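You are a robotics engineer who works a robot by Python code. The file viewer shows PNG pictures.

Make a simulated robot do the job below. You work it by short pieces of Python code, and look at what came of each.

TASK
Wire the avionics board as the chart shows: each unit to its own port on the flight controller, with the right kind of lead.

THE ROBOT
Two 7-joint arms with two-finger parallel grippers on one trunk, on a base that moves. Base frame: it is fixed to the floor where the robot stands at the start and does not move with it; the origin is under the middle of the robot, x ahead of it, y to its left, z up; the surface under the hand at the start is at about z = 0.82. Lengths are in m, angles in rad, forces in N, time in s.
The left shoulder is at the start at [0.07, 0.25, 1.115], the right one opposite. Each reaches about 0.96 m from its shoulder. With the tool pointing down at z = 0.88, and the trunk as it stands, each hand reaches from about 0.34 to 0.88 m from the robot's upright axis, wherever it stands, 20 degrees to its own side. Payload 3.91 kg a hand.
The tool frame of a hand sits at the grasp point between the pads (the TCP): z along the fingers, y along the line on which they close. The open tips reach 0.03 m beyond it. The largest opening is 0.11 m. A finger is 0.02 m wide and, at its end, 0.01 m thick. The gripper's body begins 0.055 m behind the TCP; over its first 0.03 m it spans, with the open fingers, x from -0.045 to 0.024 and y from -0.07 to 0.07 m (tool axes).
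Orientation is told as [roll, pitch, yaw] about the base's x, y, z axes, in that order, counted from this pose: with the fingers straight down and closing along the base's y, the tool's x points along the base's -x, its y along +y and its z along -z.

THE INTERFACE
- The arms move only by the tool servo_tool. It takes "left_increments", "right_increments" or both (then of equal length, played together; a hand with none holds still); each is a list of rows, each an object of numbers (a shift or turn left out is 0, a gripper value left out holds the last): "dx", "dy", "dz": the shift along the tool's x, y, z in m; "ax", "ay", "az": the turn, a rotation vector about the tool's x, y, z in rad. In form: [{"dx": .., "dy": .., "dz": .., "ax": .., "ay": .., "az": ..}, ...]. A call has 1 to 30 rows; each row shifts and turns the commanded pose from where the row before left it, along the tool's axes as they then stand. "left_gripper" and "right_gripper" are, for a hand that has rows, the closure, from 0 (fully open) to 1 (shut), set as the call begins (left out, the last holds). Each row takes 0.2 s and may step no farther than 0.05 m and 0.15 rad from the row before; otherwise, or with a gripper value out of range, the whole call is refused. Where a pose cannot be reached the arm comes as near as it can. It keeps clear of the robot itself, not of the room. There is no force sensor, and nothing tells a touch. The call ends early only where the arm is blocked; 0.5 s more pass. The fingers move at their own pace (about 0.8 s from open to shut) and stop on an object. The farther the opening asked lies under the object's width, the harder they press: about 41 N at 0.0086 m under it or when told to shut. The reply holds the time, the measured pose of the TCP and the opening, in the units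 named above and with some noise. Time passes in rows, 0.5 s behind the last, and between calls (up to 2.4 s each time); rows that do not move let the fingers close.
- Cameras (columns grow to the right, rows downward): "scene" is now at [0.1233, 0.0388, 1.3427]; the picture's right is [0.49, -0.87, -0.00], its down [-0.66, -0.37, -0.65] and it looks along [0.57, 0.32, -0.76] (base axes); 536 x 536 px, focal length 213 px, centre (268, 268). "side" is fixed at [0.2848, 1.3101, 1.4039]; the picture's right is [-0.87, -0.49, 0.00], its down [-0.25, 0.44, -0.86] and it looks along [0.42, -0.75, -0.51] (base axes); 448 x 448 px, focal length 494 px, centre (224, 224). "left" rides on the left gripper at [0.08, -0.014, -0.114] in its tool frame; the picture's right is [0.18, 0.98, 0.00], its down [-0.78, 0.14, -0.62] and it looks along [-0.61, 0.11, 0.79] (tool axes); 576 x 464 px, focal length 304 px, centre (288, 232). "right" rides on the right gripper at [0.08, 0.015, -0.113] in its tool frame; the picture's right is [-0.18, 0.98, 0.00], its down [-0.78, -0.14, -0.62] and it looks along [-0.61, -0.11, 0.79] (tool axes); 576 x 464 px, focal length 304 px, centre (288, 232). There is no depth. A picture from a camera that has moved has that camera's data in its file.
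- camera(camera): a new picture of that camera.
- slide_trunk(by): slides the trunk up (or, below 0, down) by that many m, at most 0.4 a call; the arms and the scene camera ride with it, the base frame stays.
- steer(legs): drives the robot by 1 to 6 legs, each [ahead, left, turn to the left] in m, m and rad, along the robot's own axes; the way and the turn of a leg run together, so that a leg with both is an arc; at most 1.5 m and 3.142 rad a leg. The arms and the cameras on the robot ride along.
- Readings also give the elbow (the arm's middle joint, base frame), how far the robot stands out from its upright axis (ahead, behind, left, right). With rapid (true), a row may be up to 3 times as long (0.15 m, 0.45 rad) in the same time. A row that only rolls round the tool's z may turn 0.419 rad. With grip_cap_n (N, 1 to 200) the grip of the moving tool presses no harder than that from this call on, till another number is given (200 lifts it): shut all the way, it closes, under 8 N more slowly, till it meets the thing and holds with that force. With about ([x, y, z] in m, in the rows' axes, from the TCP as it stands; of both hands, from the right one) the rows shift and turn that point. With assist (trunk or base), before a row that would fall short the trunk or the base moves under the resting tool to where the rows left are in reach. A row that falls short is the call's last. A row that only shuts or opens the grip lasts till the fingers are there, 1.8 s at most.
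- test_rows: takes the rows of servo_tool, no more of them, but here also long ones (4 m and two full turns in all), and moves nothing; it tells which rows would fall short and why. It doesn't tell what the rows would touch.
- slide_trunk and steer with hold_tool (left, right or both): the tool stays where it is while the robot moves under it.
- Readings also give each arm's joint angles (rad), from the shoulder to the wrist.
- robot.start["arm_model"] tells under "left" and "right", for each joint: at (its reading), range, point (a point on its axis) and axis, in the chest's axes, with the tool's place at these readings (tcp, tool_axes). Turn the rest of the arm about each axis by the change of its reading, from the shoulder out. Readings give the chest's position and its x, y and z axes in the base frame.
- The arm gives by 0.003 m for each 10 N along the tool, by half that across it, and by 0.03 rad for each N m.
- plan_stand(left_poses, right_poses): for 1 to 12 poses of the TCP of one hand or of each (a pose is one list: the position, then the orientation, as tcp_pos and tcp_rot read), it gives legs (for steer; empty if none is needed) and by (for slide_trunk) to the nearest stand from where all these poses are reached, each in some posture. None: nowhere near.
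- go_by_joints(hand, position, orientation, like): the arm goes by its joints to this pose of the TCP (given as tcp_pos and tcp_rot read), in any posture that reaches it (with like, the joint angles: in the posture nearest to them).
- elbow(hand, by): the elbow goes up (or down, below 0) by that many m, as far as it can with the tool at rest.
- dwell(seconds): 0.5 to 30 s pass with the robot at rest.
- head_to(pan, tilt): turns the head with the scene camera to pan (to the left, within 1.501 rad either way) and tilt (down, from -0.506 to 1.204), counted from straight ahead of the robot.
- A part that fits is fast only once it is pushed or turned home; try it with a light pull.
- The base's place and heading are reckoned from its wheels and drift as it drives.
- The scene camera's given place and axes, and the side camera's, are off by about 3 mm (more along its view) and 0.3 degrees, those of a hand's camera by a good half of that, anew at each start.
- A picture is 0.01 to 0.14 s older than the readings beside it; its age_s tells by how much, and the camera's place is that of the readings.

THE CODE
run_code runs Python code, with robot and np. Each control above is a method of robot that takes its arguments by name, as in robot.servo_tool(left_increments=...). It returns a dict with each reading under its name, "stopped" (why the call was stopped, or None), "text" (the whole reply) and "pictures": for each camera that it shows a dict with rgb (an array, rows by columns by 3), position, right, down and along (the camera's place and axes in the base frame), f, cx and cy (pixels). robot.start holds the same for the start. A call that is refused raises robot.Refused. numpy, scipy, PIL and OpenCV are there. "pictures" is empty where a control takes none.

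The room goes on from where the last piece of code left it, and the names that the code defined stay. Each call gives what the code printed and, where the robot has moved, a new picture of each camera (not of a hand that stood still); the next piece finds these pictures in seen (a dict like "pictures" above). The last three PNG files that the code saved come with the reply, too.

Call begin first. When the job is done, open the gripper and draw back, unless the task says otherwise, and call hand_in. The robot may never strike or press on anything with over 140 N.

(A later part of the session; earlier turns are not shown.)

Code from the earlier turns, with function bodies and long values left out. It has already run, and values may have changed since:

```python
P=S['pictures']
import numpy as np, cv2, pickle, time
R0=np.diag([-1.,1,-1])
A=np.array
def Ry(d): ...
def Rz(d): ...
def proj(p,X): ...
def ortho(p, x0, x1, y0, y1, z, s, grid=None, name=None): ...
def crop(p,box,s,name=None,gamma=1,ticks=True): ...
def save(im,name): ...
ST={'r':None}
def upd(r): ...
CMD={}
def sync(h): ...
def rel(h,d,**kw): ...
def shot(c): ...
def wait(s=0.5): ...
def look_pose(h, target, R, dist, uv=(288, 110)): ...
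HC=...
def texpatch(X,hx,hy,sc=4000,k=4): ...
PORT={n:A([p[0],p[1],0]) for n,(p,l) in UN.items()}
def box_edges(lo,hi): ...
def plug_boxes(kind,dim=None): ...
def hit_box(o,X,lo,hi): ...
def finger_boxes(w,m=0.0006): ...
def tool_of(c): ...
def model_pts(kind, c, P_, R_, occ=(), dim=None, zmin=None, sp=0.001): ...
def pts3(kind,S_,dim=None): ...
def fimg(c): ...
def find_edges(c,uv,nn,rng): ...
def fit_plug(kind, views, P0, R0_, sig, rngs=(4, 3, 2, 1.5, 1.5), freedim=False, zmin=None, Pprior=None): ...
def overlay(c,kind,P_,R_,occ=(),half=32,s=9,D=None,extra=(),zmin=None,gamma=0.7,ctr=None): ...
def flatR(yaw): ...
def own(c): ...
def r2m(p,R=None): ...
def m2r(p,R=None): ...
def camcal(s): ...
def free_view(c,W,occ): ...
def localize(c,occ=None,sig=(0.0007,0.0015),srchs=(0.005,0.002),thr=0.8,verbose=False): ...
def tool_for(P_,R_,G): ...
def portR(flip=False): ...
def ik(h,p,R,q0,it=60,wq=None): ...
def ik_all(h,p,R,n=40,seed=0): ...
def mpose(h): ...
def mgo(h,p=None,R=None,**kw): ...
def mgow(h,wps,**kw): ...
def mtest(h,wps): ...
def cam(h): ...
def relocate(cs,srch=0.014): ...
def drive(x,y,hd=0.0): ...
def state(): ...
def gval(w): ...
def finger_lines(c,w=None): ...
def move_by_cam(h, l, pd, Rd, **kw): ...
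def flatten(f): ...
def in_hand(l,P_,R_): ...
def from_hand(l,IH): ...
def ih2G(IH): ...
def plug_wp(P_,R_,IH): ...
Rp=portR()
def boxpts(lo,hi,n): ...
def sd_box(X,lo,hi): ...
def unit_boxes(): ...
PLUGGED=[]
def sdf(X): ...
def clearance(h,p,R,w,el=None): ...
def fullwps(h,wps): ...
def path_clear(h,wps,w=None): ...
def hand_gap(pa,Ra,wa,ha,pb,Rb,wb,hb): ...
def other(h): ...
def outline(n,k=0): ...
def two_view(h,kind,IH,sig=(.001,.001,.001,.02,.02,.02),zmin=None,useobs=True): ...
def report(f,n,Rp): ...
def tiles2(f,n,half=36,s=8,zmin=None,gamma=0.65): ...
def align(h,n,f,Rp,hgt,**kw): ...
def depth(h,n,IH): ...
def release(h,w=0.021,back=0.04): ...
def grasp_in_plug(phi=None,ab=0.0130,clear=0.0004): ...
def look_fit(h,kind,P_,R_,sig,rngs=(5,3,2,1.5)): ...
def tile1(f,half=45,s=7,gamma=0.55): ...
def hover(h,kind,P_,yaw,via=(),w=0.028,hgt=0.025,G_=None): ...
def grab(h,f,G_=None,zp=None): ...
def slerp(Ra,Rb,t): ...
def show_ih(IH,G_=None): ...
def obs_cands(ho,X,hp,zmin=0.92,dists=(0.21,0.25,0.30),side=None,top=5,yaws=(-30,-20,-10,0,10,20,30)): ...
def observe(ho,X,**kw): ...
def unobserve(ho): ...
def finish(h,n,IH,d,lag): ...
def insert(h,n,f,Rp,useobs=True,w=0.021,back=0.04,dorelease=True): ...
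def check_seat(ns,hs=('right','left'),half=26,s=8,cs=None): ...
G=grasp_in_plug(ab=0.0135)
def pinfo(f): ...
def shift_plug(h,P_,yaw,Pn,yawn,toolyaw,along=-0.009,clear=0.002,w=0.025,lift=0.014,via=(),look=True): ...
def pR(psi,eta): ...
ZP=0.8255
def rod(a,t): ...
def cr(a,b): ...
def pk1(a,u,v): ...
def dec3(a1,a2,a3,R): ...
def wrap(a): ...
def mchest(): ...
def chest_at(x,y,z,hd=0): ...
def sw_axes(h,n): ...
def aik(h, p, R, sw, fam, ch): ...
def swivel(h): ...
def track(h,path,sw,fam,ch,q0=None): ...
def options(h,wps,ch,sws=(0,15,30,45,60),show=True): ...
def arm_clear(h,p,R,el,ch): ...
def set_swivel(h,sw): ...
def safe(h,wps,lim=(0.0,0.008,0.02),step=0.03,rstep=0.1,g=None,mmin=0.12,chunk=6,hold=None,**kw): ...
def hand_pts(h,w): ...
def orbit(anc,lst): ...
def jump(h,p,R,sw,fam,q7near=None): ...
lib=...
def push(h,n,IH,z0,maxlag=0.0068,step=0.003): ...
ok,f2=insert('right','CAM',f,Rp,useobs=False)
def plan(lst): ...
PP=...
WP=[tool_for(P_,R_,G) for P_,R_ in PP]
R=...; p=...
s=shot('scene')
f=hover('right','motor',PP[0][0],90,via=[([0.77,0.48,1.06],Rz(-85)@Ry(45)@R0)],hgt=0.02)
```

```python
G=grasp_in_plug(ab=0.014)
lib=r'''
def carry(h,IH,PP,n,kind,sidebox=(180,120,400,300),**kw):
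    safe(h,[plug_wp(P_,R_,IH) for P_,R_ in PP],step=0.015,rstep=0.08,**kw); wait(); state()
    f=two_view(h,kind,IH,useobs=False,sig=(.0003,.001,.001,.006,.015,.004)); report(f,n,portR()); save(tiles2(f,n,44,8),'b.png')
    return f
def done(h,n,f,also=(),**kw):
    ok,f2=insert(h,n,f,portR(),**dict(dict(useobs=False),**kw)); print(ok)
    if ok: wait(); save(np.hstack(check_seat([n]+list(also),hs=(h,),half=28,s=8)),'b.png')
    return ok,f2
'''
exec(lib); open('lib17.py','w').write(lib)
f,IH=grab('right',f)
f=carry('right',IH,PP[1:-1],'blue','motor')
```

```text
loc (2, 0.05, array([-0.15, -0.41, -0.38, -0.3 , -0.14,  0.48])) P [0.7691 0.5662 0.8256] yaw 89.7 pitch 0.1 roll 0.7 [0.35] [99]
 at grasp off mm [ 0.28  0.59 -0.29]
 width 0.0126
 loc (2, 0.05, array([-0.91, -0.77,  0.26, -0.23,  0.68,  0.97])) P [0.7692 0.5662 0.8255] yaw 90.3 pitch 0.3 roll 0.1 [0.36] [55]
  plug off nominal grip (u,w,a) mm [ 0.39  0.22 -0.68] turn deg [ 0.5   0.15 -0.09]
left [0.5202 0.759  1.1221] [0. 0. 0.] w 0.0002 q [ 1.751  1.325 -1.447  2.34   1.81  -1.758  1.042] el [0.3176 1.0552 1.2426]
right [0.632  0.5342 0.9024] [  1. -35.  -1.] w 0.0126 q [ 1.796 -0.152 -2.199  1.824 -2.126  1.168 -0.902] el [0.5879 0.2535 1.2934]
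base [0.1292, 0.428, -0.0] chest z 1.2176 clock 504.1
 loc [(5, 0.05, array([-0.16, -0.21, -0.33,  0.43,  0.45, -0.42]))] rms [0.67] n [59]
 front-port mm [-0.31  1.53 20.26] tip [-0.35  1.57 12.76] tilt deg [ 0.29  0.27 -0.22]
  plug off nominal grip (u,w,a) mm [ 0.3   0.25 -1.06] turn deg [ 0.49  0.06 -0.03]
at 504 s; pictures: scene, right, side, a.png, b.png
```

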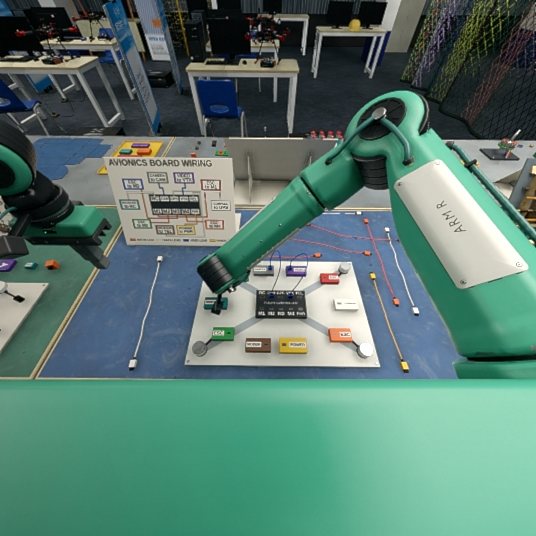

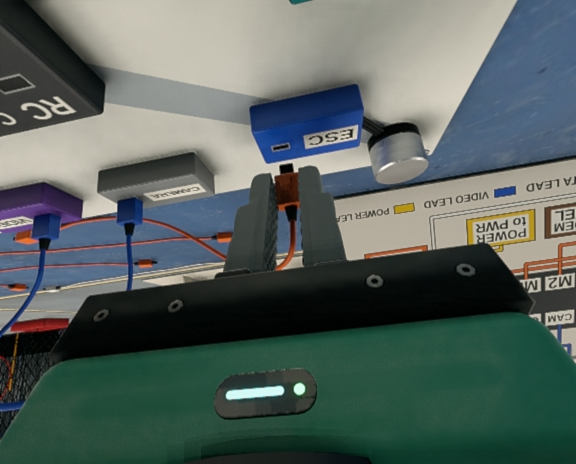

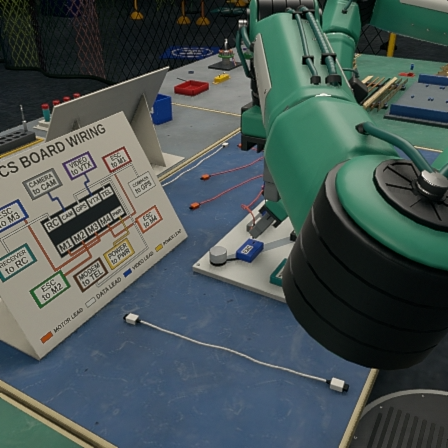

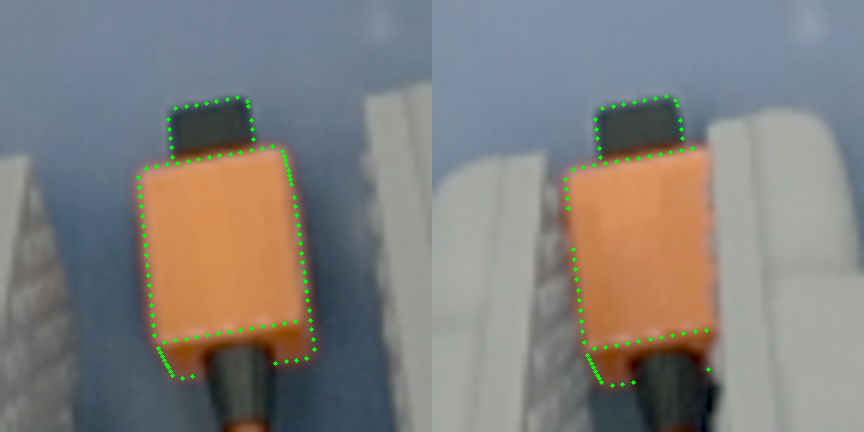

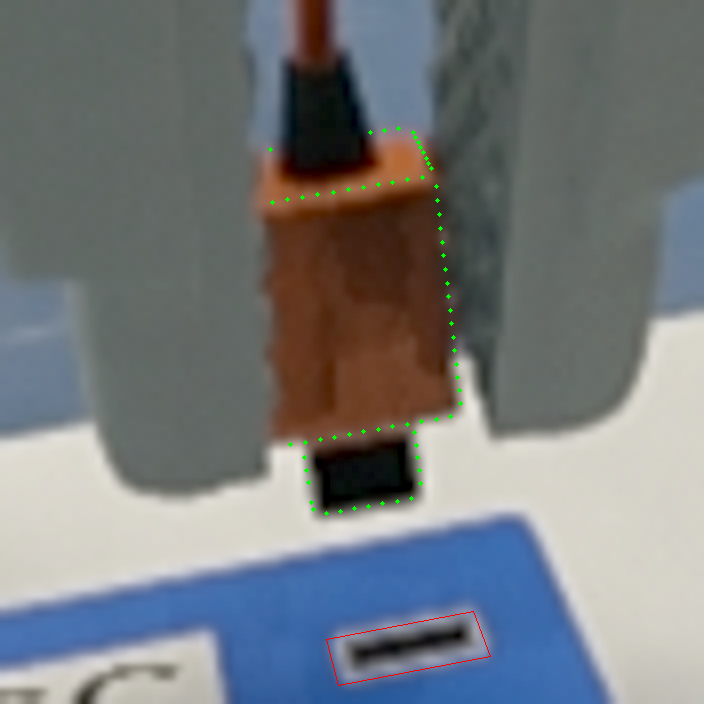

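```python
ok,f2=done('right','blue',f,also=['CAMERA'])
```

```text
loc [(4, 0.11, array([-0.24, -0.3 ,  0.32, -0.48,  1.33,  0.96]))] rms [0.46] n [61]
 front-port mm [ 0.19 -0.15  9.19] tip [ 0.2  -0.14  1.69] tilt deg [ 0.14 -0.14 -0.33]
  plug off nominal grip (u,w,a) mm [ 0.31  0.24 -0.37] turn deg [ 0.45 -0.    0.03]
    (6.2, [0.02, -0.39, 6.55], 4)
    (3.2, [0.06, -0.03, 5.04], 4)
    (0.2, [0.05, -0.02, 3.59], 4)
    (-2.8, [0.14, -0.0, -0.48], 3)
    (-4.3, [0.24, -0.0, -0.61], 3)
    (-5.8, [0.36, 0.02, -0.72], 3)
    (-7.3, [0.43, 0.11, -0.82], 3)
    (-8.4, [0.26, 0.13, -0.8], 3)
 loc [(3, 0.06, array([-0.83, -0.57, -0.  ,  0.08,  0.36, -1.03]))] rms [0.39] n [23]
 front-port mm [ 0.25 -0.05 -0.92] tip [ 0.38 -0.08 -8.42] tilt deg [-0.2  -0.99 -0.64]
  plug off nominal grip (u,w,a) mm [ 0.33  0.05 -0.25] turn deg [0.42 0.   0.04]
 after light pull [ 0.27  0.08 -0.66]
True
[(7, 0.05)]
blue [ 0.05  0.09 -0.64] [0.5] [55]
CAMERA [ 0.04 -0.   -0.64] [0.55] [72]
at 521 s; pictures: scene, right, side, a.png, b.png
```

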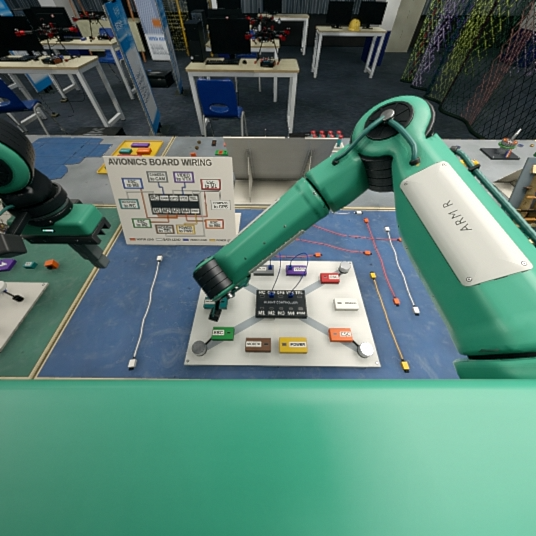

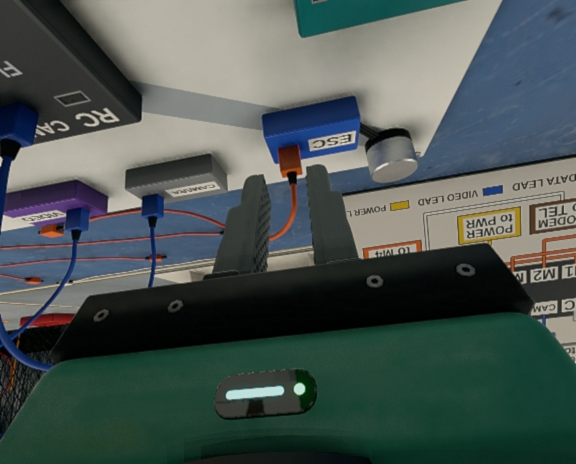

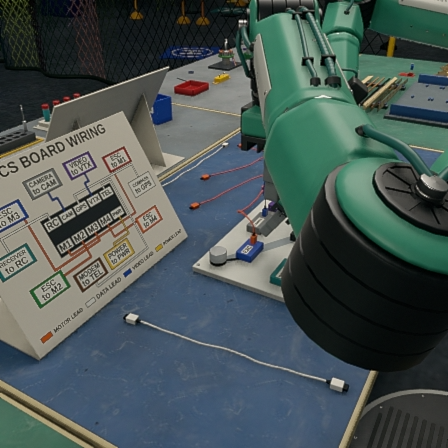

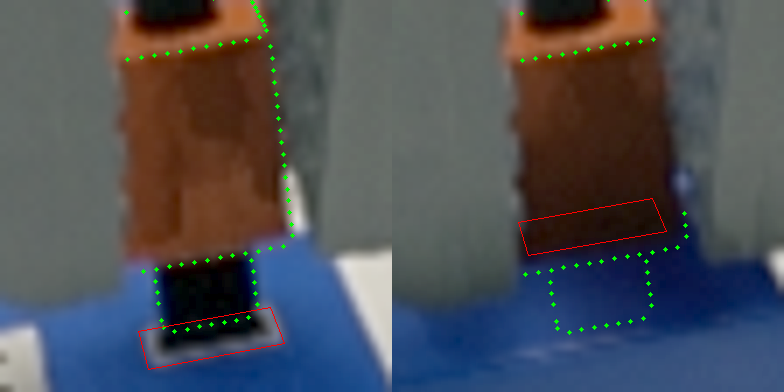

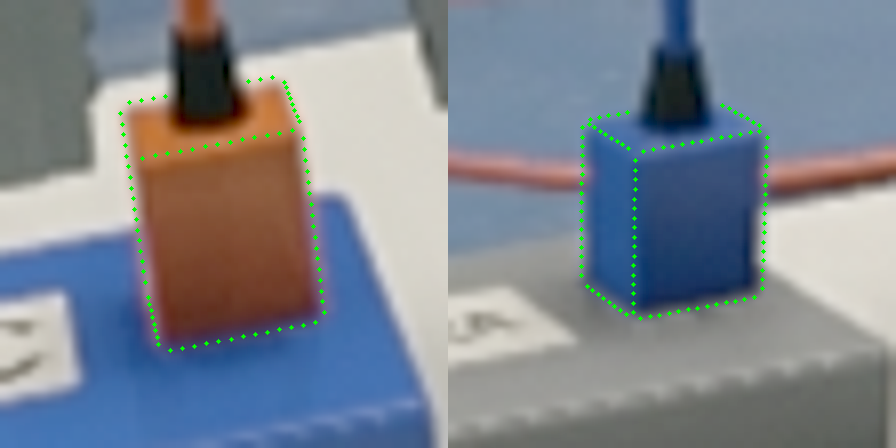

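```python
p,R=r2m(*CMD['right'])
safe('right',[(p-R[:,2]*0.06+[0,0,0.06],R),([0.54,0.22,1.12],R0)])
def tw(PP): return [tool_for(P_,R_,G) for P_,R_ in PP]
def end(n): return [(PORT[n]+[0,0,0.02],Rp),(PORT[n],Rp)]
def best(PP,bases,hands=('left','right'),zs=(1.215,)):
    W=tw(PP)
    for b in bases:
        for z in zs:
            for h in hands:
                o=[x for x in options(h,W,chest_at(b[0],b[1],z),show=False) if x[5]>1.04]
                if o:
                    s=''
                    for fam in (1,-1):
                        oo=[x for x in o if x[2]==fam]
                        if oo and oo[0][0]>0.05: s+=' | m %.2f j%d fam %d sw %d q6 %.2f ez %.2f'%oo[0][:6]+' n%d'%sum(x[0]>0.12 for x in oo)
                    if s: print(b,z,h,s)
PN=plan([([0.383,0.78,ZP],180,0),([0.39,0.78,0.87],180,10),([0.46,0.70,0.91],180,55),([0.54,0.59,0.90],180,88)])+end('RECEIVER')
PF=plan([([0.765,0.81,ZP],0,0),([0.75,0.80,0.87],0,10),([0.70,0.72,0.92],50,40),([0.62,0.64,0.93],120,65),([0.56,0.58,0.90],175,88)])+end('RECEIVER')
PF2=plan([([0.765,0.81,ZP],0,0),([0.75,0.80,0.87],0,10),([0.70,0.72,0.92],-50,40),([0.62,0.64,0.93],-120,65),([0.56,0.58,0.90],-175,88)])+end('RECEIVER')
BS=[(0.0,0.43),(0.1,0.33),(0.1,0.43),(0.0,0.55),(0.1,0.55),(0.1,0.66),(0.0,0.3)]
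for nm,PP in(('near',PN),('far ccw',PF),('far cw',PF2)): print(nm); best(PP,BS,zs=(1.215,1.3))
safe('left',[([0.50,0.78,1.06],Ry(5)@R0)],g=0); wait(); c=localize(cam('left')); ortho(c,0.36,0.84,0.62,0.95,0.826,2400,0.02,'a.png')
```

```text
near
(0.0, 0.43) 1.215 left  | m 0.17 j6 fam 1 sw 15 q6 1.19 ez 1.14 n2 | m 0.17 j6 fam -1 sw 15 q6 1.19 ez 1.14 n2
(0.0, 0.43) 1.3 left  | m 0.17 j3 fam 1 sw 30 q6 0.91 ez 1.21 n2 | m 0.23 j6 fam -1 sw 15 q6 1.12 ez 1.17 n2
(0.1, 0.33) 1.3 left  | m 0.13 j4 fam -1 sw 15 q6 1.11 ez 1.17 n1
(0.1, 0.43) 1.3 left  | m 0.07 j3 fam 1 sw 30 q6 0.97 ez 1.22 n0 | m 0.13 j4 fam -1 sw 15 q6 1.19 ez 1.17 n1
(0.0, 0.55) 1.215 left  | m 0.32 j6 fam 1 sw 15 q6 1.24 ez 1.14 n3 | m 0.32 j6 fam -1 sw 15 q6 1.24 ez 1.14 n3
(0.0, 0.55) 1.3 left  | m 0.29 j5 fam 1 sw 15 q6 1.16 ez 1.17 n3 | m 0.36 j6 fam -1 sw 15 q6 1.16 ez 1.17 n3
(0.1, 0.55) 1.215 left  | m 0.12 j4 fam 1 sw 0 q6 1.50 ez 1.07 n0 | m 0.12 j4 fam -1 sw 0 q6 1.50 ez 1.07 n0
(0.1, 0.55) 1.215 right  | m 0.10 j2 fam 1 sw 0 q6 1.37 ez 1.08 n0 | m 0.10 j2 fam -1 sw 0 q6 1.37 ez 1.08 n0
(0.1, 0.55) 1.3 left  | m 0.20 j4 fam 1 sw 15 q6 1.18 ez 1.17 n3 | m 0.20 j4 fam -1 sw 0 q6 1.41 ez 1.11 n3
(0.1, 0.66) 1.215 left  | m 0.26 j4 fam 1 sw 0 q6 1.44 ez 1.07 n3 | m 0.26 j4 fam -1 sw 0 q6 1.44 ez 1.07 n3
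(0.1, 0.66) 1.215 right  | m 0.15 j4 fam 1 sw 0 q6 1.36 ez 1.08 n3 | m 0.15 j4 fam -1 sw 0 q6 1.36 ez 1.08 n3
(0.1, 0.66) 1.3 left  | m 0.32 j2 fam 1 sw 15 q6 1.12 ez 1.17 n3 | m 0.34 j4 fam -1 sw 0 q6 1.36 ez 1.11 n3
(0.1, 0.66) 1.3 right  | m 0.15 j3 fam 1 sw 30 q6 0.88 ez 1.21 n1 | m 0.27 j4 fam -1 sw 0 q6 1.29 ez 1.12 n3
(0.0, 0.3) 1.3 left  | m 0.10 j5 fam 1 sw 15 q6 0.98 ez 1.16 n0 | m 0.11 j6 fam -1 sw 15 q6 0.98 ez 1.16 n0
far ccw
(0.0, 0.43) 1.215 left  | m 0.35 j4 fam -1 sw 0 q6 0.61 ez 1.08 n3
(0.0, 0.43) 1.3 left  | m 0.46 j4 fam -1 sw 0 q6 0.50 ez 1.12 n3
(0.1, 0.33) 1.3 left  | m 0.18 j4 fam -1 sw 0 q6 0.39 ez 1.12 n2
(0.1, 0.43) 1.215 left  | m 0.09 j4 fam -1 sw 0 q6 0.71 ez 1.07 n0
(0.1, 0.43) 1.3 left  | m 0.21 j4 fam -1 sw 0 q6 0.62 ez 1.11 n3
(0.0, 0.55) 1.215 left  | m 0.48 j4 fam -1 sw 15 q6 0.78 ez 1.14 n3
(0.0, 0.55) 1.3 left  | m 0.57 j6 fam -1 sw 0 q6 0.72 ez 1.12 n3
(0.1, 0.55) 1.215 left  | m 0.24 j4 fam -1 sw 0 q6 0.97 ez 1.07 n3
(0.1, 0.55) 1.3 left  | m 0.35 j4 fam -1 sw 0 q6 0.88 ez 1.11 n3
(0.1, 0.66) 1.215 left  | m 0.36 j2 fam -1 sw 15 q6 1.11 ez 1.14 n3
(0.1, 0.66) 1.215 right  | m 0.17 j5 fam 1 sw 15 q6 1.02 ez 1.13 n2
(0.1, 0.66) 1.3 left  | m 0.42 j2 fam -1 sw 0 q6 1.08 ez 1.11 n3
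(0.1, 0.66) 1.3 right  | m 0.12 j2 fam 1 sw 30 q6 0.76 ez 1.20 n0
(0.0, 0.3) 1.215 left  | m 0.33 j4 fam -1 sw 0 q6 0.38 ez 1.08 n2
(0.0, 0.3) 1.3 left  | m 0.43 j7 fam -1 sw 0 q6 0.24 ez 1.12 n3
far cw
(0.1, 0.66) 1.215 right  | m 0.17 j4 fam -1 sw 0 q6 1.31 ez 1.08 n3
(0.1, 0.66) 1.3 right  | m 0.26 j2 fam -1 sw 0 q6 1.22 ez 1.12 n2
(0.0, 0.3) 1.215 left  | m 0.27 j5 fam 1 sw 0 q6 0.38 ez 1.08 n2
(0.0, 0.3) 1.3 left  | m 0.10 j5 fam 1 sw 0 q6 0.24 ez 1.12 n0
at 528 s; pictures: scene, right, left, side, a.png
```

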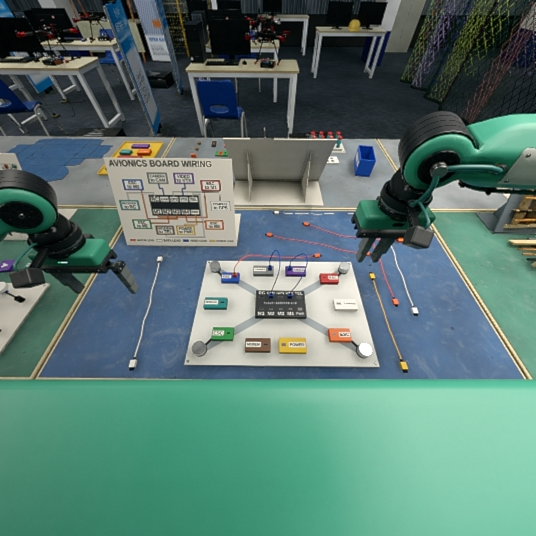

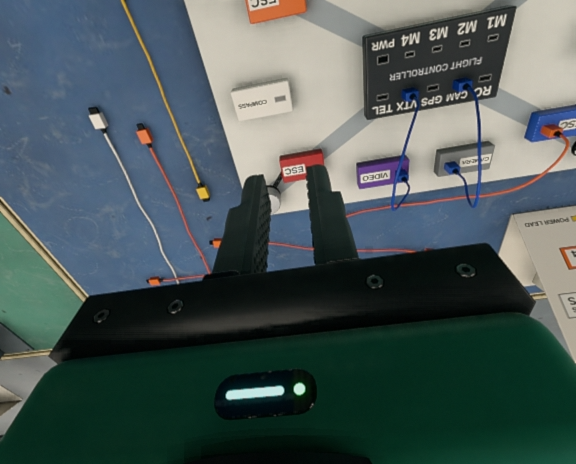

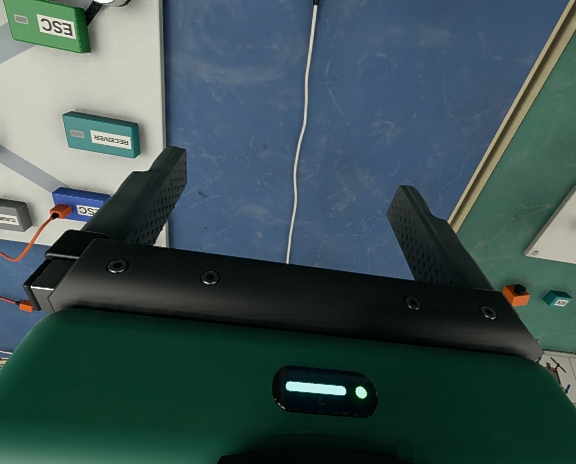

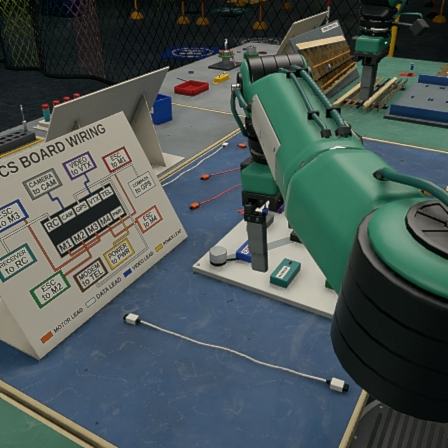

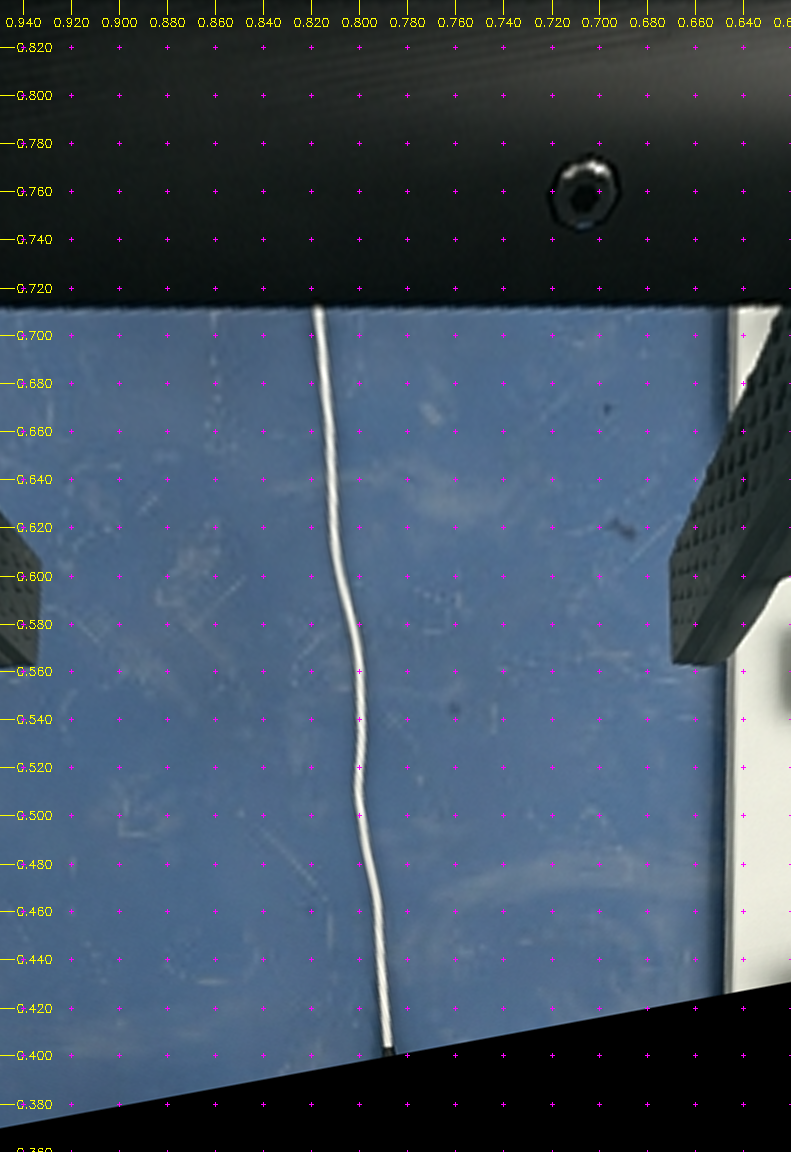

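```python
lib=r'''
def trunk(z):
    upd(robot.slide_trunk(by=float(z-ST['r']['chest position'][2]))); sync('left'); sync('right')
def reloc1(h,R=None,tgt=(0.545,0.40,0.85),d=0.33):
    R=Ry(5)@R0 if R is None else R; safe(h,[(look_pose(h,tgt,R,d,(288,120)),R)],g=0); wait(); relocate([cam(h)])
'''
exec(lib); open('lib18.py','w').write(lib)
safe('left',[([0.55,0.68,1.10],R0)])
drive(0.0,0.55); trunk(1.27)
safe('right',[([0.50,0.30,1.08],Ry(5)@R0)],g=0); safe('left',[([0.48,0.60,1.08],Ry(5)@R0)]); wait(); relocate([cam('left'),cam('right')])
safe('right',[([0.45,0.15,1.15],R0)],g=1)
f=hover('left','data',[0.380,0.786,ZP],184,via=[([0.45,0.78,1.03],Ry(25)@R0)],hgt=0.02); save(tile1(f,60,7),'a.png'); state()
```

```text
None [0.0021, 0.5432, 0.004]
(18, 0.03, array([ 0.69, -2.16,  0.17,  1.21,  1.25, -1.62]), ['FC', 'MODEM', 'RECEIVER', 'blue', 'green'])
(23, 0.04, array([-0.37, -1.66, -0.64, -0.01,  0.57, -1.68]), ['COMPASS', 'FC', 'POWER', 'VIDEO', 'blue', 'green', 'orange', 'red'])
WOFF {'d': array([ 0.0007, -0.0026,  0.0003]), 'yaw': np.float64(-0.12639464661137728)}
 loc (0, 0, array([0., 0., 0.])) P [0.3783 0.7862 0.8259] yaw -174.5 pitch 0.5 roll -1.4 [0.3] [98]
left [0.4125 0.7885 0.8662] [-1. 55.  4.] w 0.0284 q [ 1.154  0.742 -1.747  1.559  2.007 -1.721  0.864] el [0.3501 1.0519 1.1411]
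right [0.4484 0.1492 1.1481] [ 0. -0.  0.] w 0.0 q [ 2.14   1.361 -2.     2.143 -1.408  1.614 -2.379] el [ 0.1621 -0.0916  1.321 ]
base [0.0022, 0.5431, 0.004] chest z 1.2709 clock 548.3
at 548 s; pictures: scene, right, left, side, a.png
```

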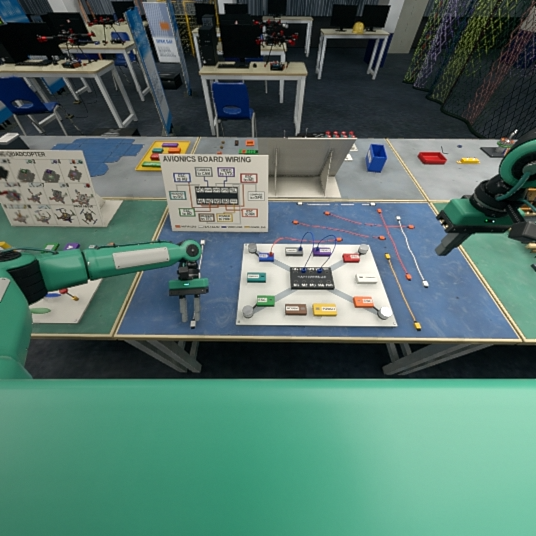

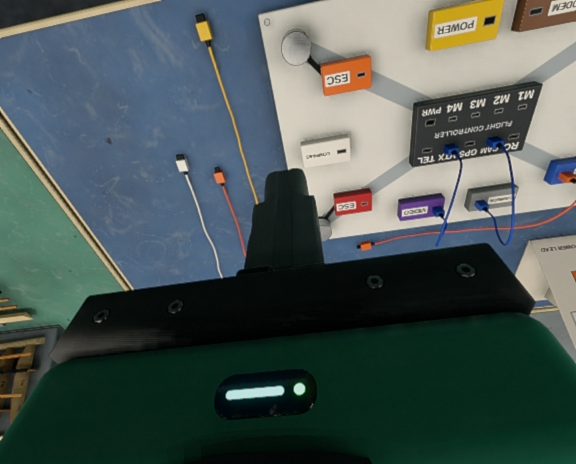

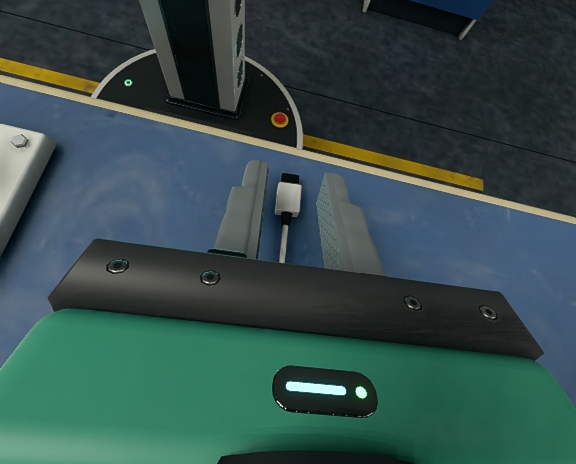

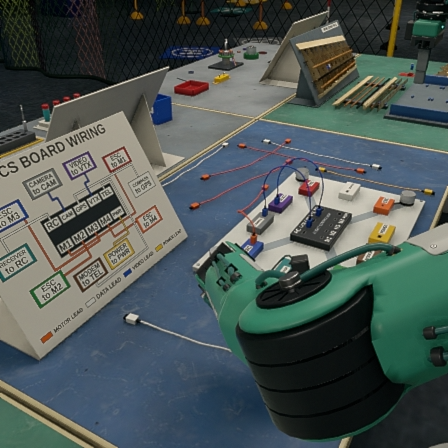

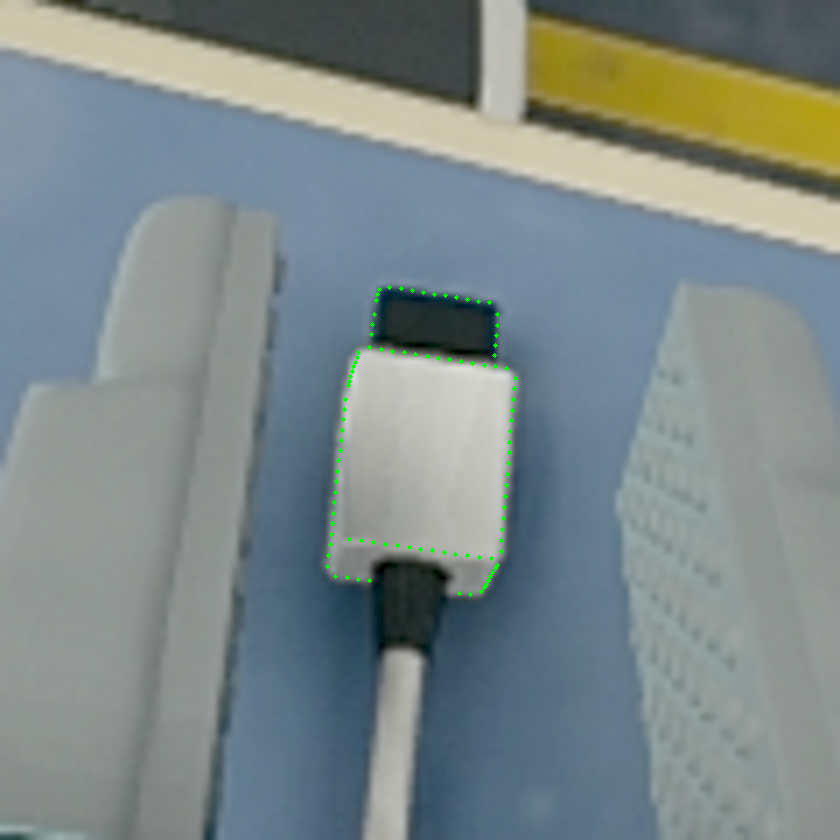

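```python
f,IH=grab('left',f)
f=carry('left',IH,PN[1:-1],'RECEIVER','data')
```

```text
loc (0, 0, array([0., 0., 0.])) P [0.3776 0.7862 0.8256] yaw -174.7 pitch 0.2 roll -0.4 [0.36] [100]
 at grasp off mm [-0.51  0.64 -0.32]
 width 0.0127
 loc (0, 0, array([0., 0., 0.])) P [0.3768 0.7872 0.8255] yaw -174.4 pitch 0.3 roll -0.3 [0.28] [46]
  plug off nominal grip (u,w,a) mm [0.19 0.54 0.14] turn deg [-0.09 -0.    0.2 ]
left [0.5377 0.5648 0.903 ] [ -1. -35.   0.] w 0.0127 q [ 1.26   0.379 -1.826  1.929  0.539 -1.41   1.759] el [0.4268 0.926  1.1512]
right [0.4475 0.1479 1.1477] [ 0. -0.  0.] w 0.0 q [ 2.138  1.361 -2.002  2.143 -1.412  1.613 -2.377] el [ 0.1648 -0.0909  1.321 ]
base [0.0022, 0.5431, 0.004] chest z 1.2732 clock 560.7
 loc [(4, 0.06, array([-0.7 ,  0.23,  0.51,  0.25,  0.22, -0.13]))] rms [0.38] n [50]
 front-port mm [ 0.55  1.42 19.55] tip [ 0.62  1.38 12.05] tilt deg [-0.32 -0.5   0.33]
  plug off nominal grip (u,w,a) mm [0.08 0.51 0.17] turn deg [-0.18 -0.56  0.19]
at 561 s; pictures: scene, left, side, a.png, b.png
```

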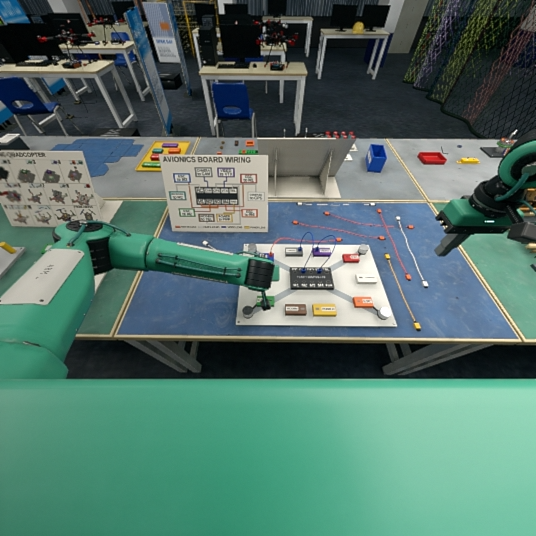

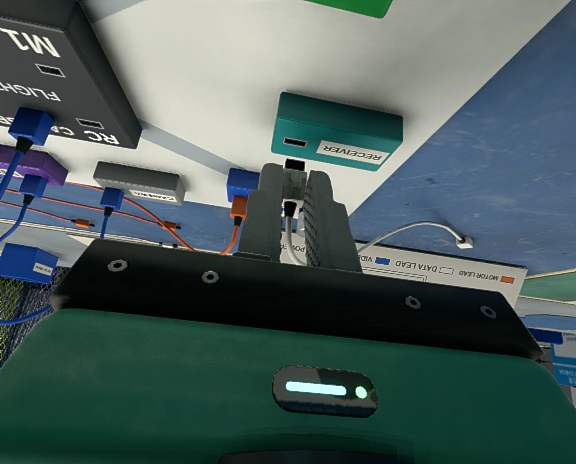

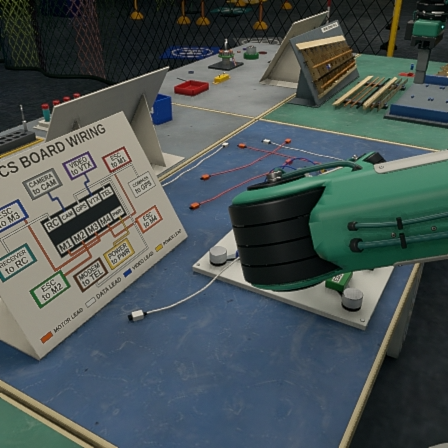

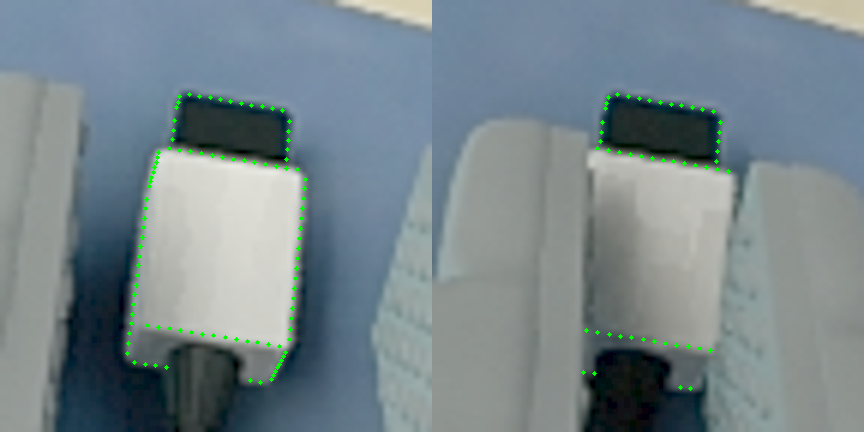

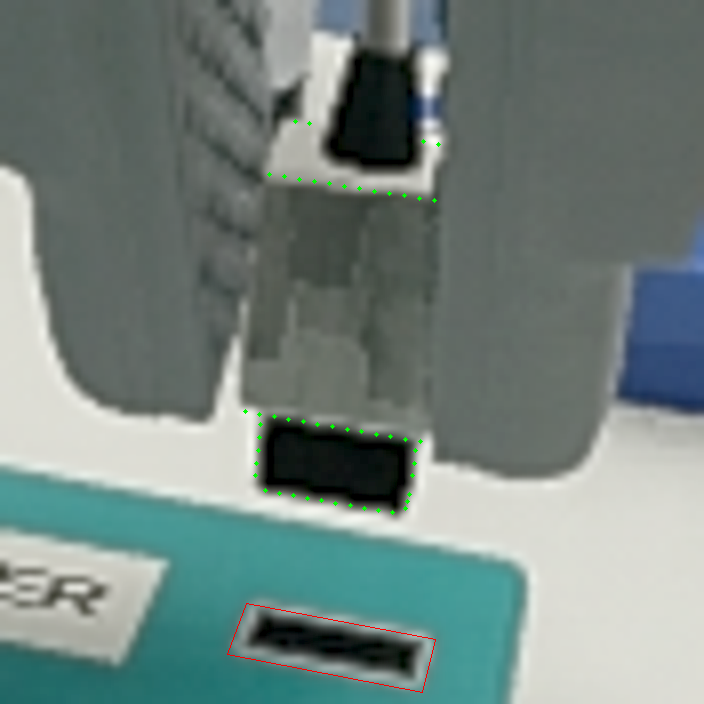

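```python
ok,f2=done('left','RECEIVER',f,also=['CAM'])
```

```text
loc [(4, 0.05, array([-0.93,  0.37, -0.51,  0.08,  0.88,  0.27]))] rms [0.83] n [45]
 front-port mm [-0.29 -0.36  8.69] tip [-0.3  -0.34  1.19] tilt deg [ 0.19  0.03 -0.09]
  plug off nominal grip (u,w,a) mm [0.12 0.51 0.25] turn deg [-0.17 -0.55  0.21]
    (5.7, [0.96, -0.34, 7.42], 4)
    (2.7, [0.71, -0.76, 5.95], 4)
    (-0.3, [0.91, -0.18, 4.18], 4)
    (-3.3, [0.93, -0.27, 1.31], 3)
    (-4.8, [0.88, -0.31, -0.18], 4)
    (-6.3, [0.88, -0.3, -0.78], 4)
    (-7.8, [1.03, -0.25, -0.88], 3)
 loc [(3, 0.13, array([-0.82, -0.19,  0.51, -0.94, -0.14, -0.13]))] rms [0.53] n [16]
 front-port mm [ 1.04 -0.25 -0.68] tip [ 1.14 -0.2  -8.18] tilt deg [ 0.35 -0.76  0.13]
  plug off nominal grip (u,w,a) mm [0.11 0.51 0.04] turn deg [-0.17 -0.55  0.21]
 after light pull [ 0.82 -0.34 -0.16]
False
at 573 s; pictures: scene, left, side, a.png
```

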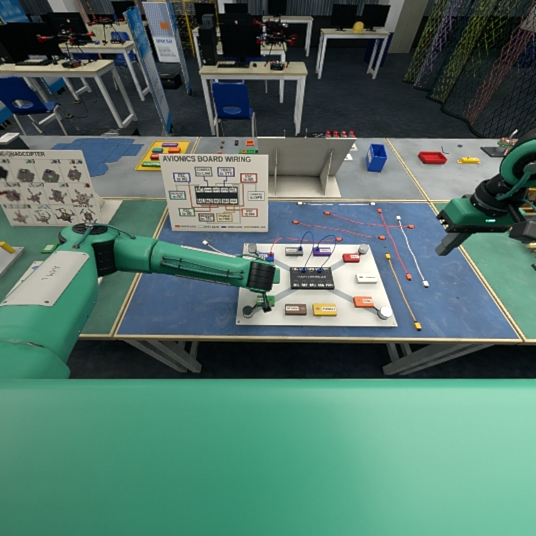

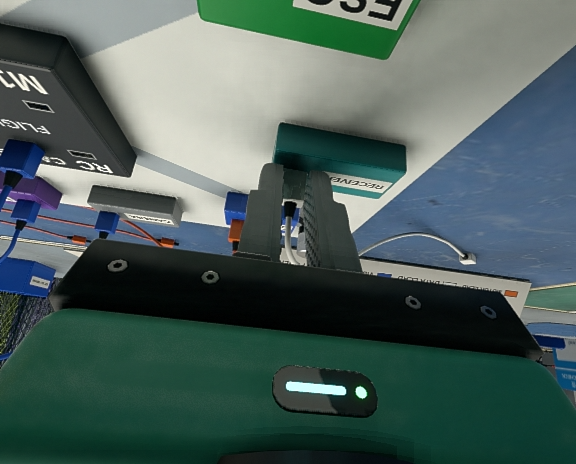

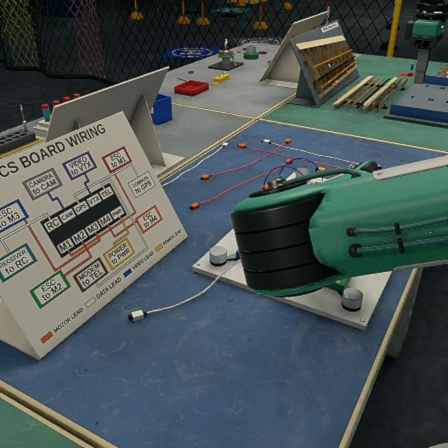

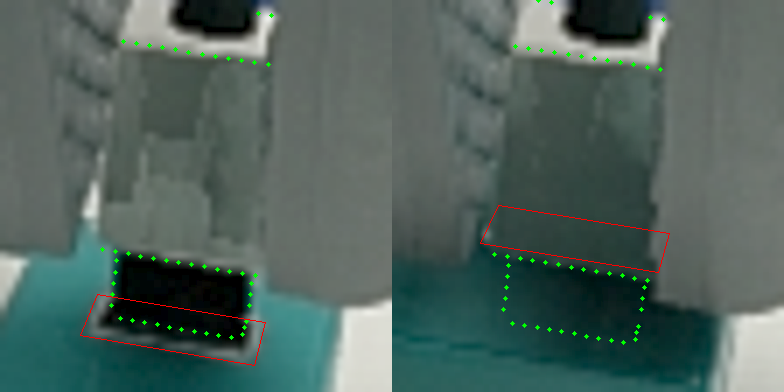

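```python
IH=f2['IH']
for dz in (0,0.003,0.002,0.002,-0.004,-0.003):
    if dz: rel('left',[0,0,-dz],step=0.0015); wait()
    d,l=depth('left','RECEIVER',IH); print(dz,np.round(d*1000,2),l['loc'][:2])
release('left'); PLUGGED.append('RECEIVER'); wait(); save(np.hstack(check_seat(['RECEIVER','CAM'],hs=('left',),half=28,s=8)),'b.png')
```

```text
0 [ 0.93 -0.28  0.29] (3, 0.04)
0.003 [ 0.85 -0.32  0.35] (4, 0.14)
0.002 [ 0.91 -0.29  0.31] (3, 0.04)
0.002 [ 0.96 -0.37 -0.62] (4, 0.1)
-0.004 [ 0.92 -0.42 -0.65] (4, 0.18)
-0.003 [ 0.91 -0.37 -0.58] (3, 0.07)
[(7, 0.03)]
RECEIVER [ 0.04 -0.22 -0.61] [0.57] [50]
CAM [ 0.01 -0.06 -0.49] [0.55] [73]
at 582 s; pictures: scene, left, side, b.png
```

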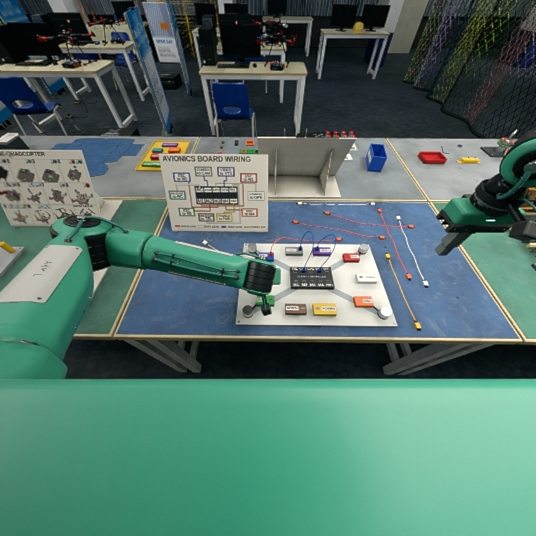

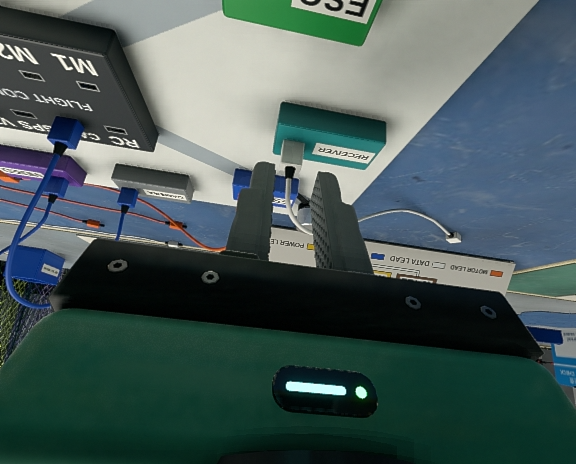

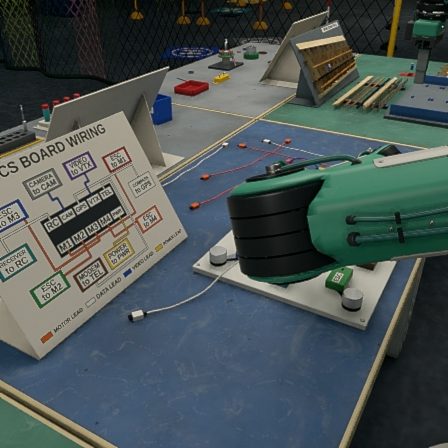

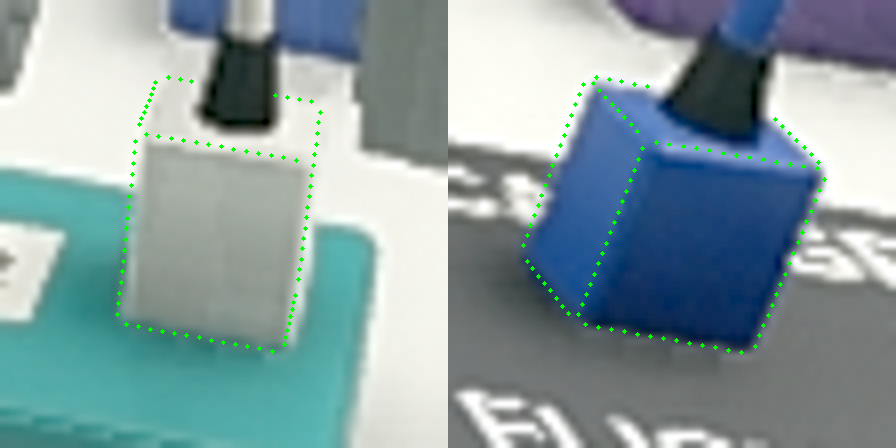

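```python
lib=r'''
def finish(h,n,IH,d,lag):
    rel(h,[0,0,lag-0.0012],step=0.002); wait(); d2,l=depth(h,n,IH); print(' unloaded',np.round(d2*1000,2))
    return d2[2]-d[2]<0.0005
def retreat(h,up=0.05,back=0.05):
    p,R=r2m(*CMD[h]); return (p-R[:,2]*back+[0,0,up],R)
'''
exec(lib); open('lib19.py','w').write(lib)
safe('left',[retreat('left'),([0.55,0.70,1.05],Ry(-20)@R0),([0.70,0.80,0.97],Ry(-15)@R0)],g=0); wait()
c=localize(cam('left')); print(c['loc']); ortho(c,0.64,0.84,0.66,0.92,0.826,4000,0.02,'a.png'); state()
```

```text
(0, 0, array([0., 0., 0.]), [])
left [0.6993 0.8029 0.9708] [ -0. -15.   0.] w 0.1095 q [ 1.41   0.733 -1.614  1.513  1.264 -1.23   0.841] el [0.3745 1.0474 1.2159]
right [0.4474 0.1484 1.1478] [ 0. -0.  0.] w 0.0 q [ 2.128  1.363 -1.969  2.142 -1.401  1.632 -2.377] el [ 0.1632 -0.0909  1.3119]
base [0.0022, 0.5431, 0.004] chest z 1.2639 clock 586.9
at 587 s; pictures: scene, left, side, a.png
```

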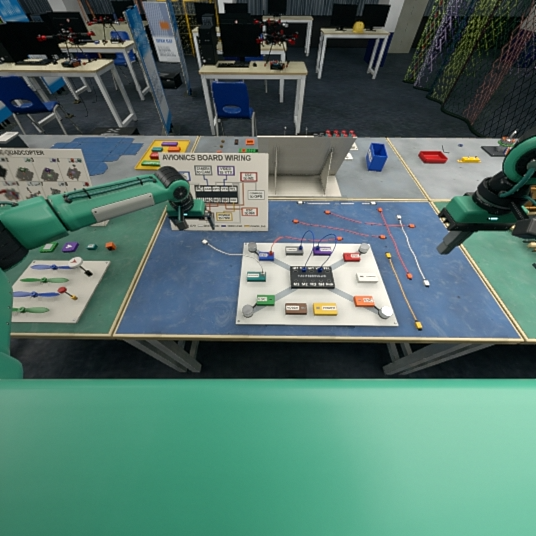

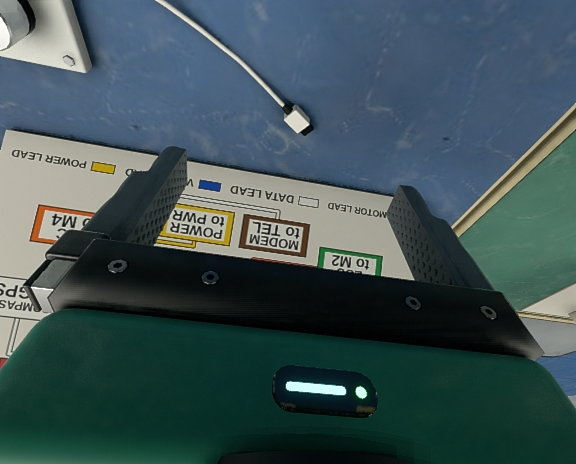

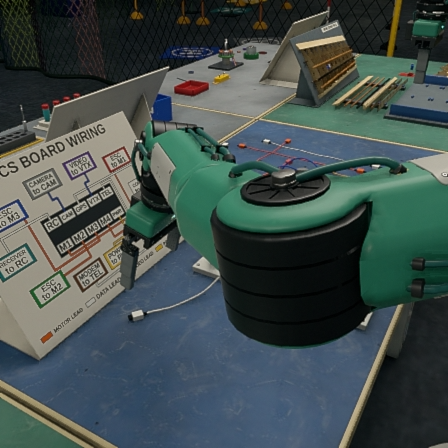

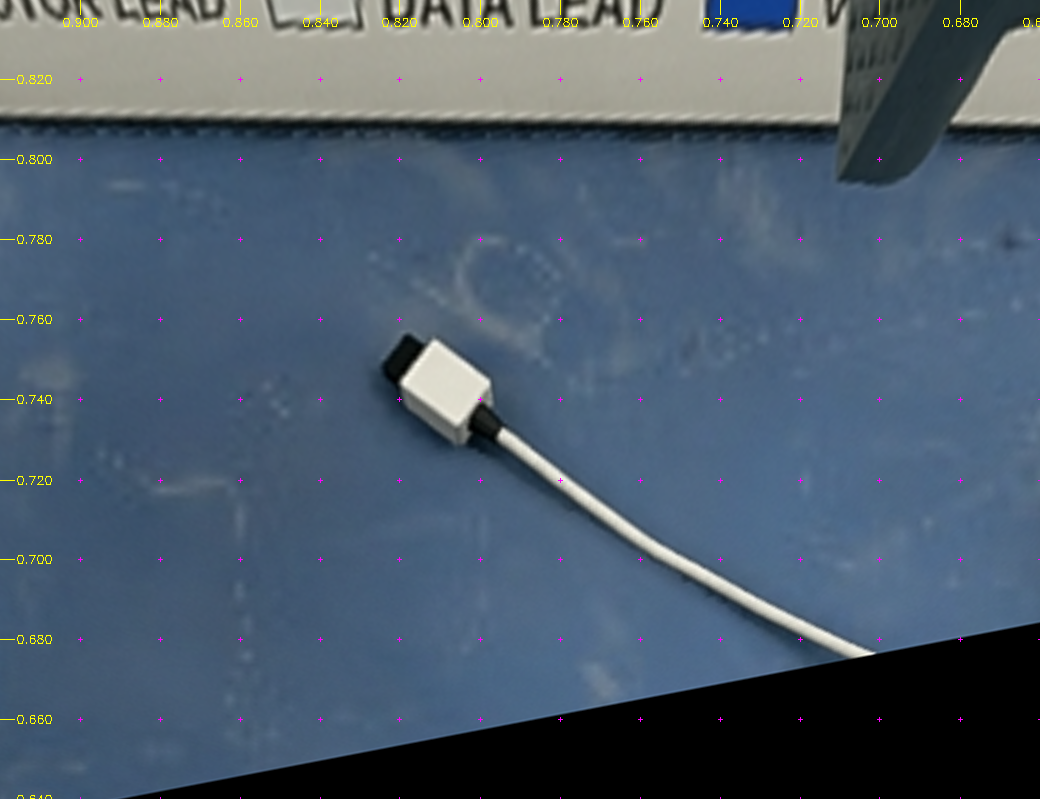

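```python
PP=plan([([0.748,0.816,ZP],54,0),([0.735,0.80,0.87],54,10),([0.62,0.76,0.92],85,45),([0.49,0.67,0.93],130,75),([0.46,0.55,0.93],175,88),([0.53,0.455,0.905],180,90)])+end('RC')
o=options('left',tw(PP),mchest())
f=hover('left','data',PP[0][0],54,via=[([0.66,0.76,1.02],Rz(-60)@Ry(15)@R0)],hgt=0.02); save(tile1(f,60,7),'a.png'); state()
```

```text
left margin 0.26 j4 fam -1 sw 0 |q6|min 1.14 elbow z 1.102 [ 1.13  0.37 -1.68  1.2   0.36 -1.56 -1.09] [ 1.28  0.06 -1.85  1.62  0.63 -1.39  1.78]
   left margin 0.26 j4 fam -1 sw 15 |q6|min 0.92 elbow z 1.148 [ 1.28  0.33 -1.95  1.2   0.57 -1.49 -0.96] [ 1.44 -0.01 -2.04  1.62  0.76 -1.26  1.93]
   left margin 0.24 j3 fam -1 sw 30 |q6|min 0.70 elbow z 1.190 [ 1.41  0.26 -2.21  1.2   0.77 -1.4  -0.84] [ 1.6  -0.1  -2.22  1.62  0.88 -1.12  2.07]
 loc (0, 0, array([0., 0., 0.])) P [0.7482 0.8169 0.826 ] yaw 52.7 pitch 0.5 roll -1.5 [0.28] [102]
left [0.7286 0.7883 0.8674] [  -0.   55. -126.] w 0.0279 q [ 1.41   0.298 -2.147  1.244  0.733 -1.452 -0.866] el [0.4512 0.9001 1.1981]
right [0.4475 0.148  1.1477] [ 0. -0.  0.] w 0.0 q [ 2.121  1.363 -1.972  2.143 -1.408  1.623 -2.377] el [ 0.1615 -0.093   1.3163]
base [0.0022, 0.5431, 0.004] chest z 1.2688 clock 597.5
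at 598 s; pictures: scene, left, side, a.png
```

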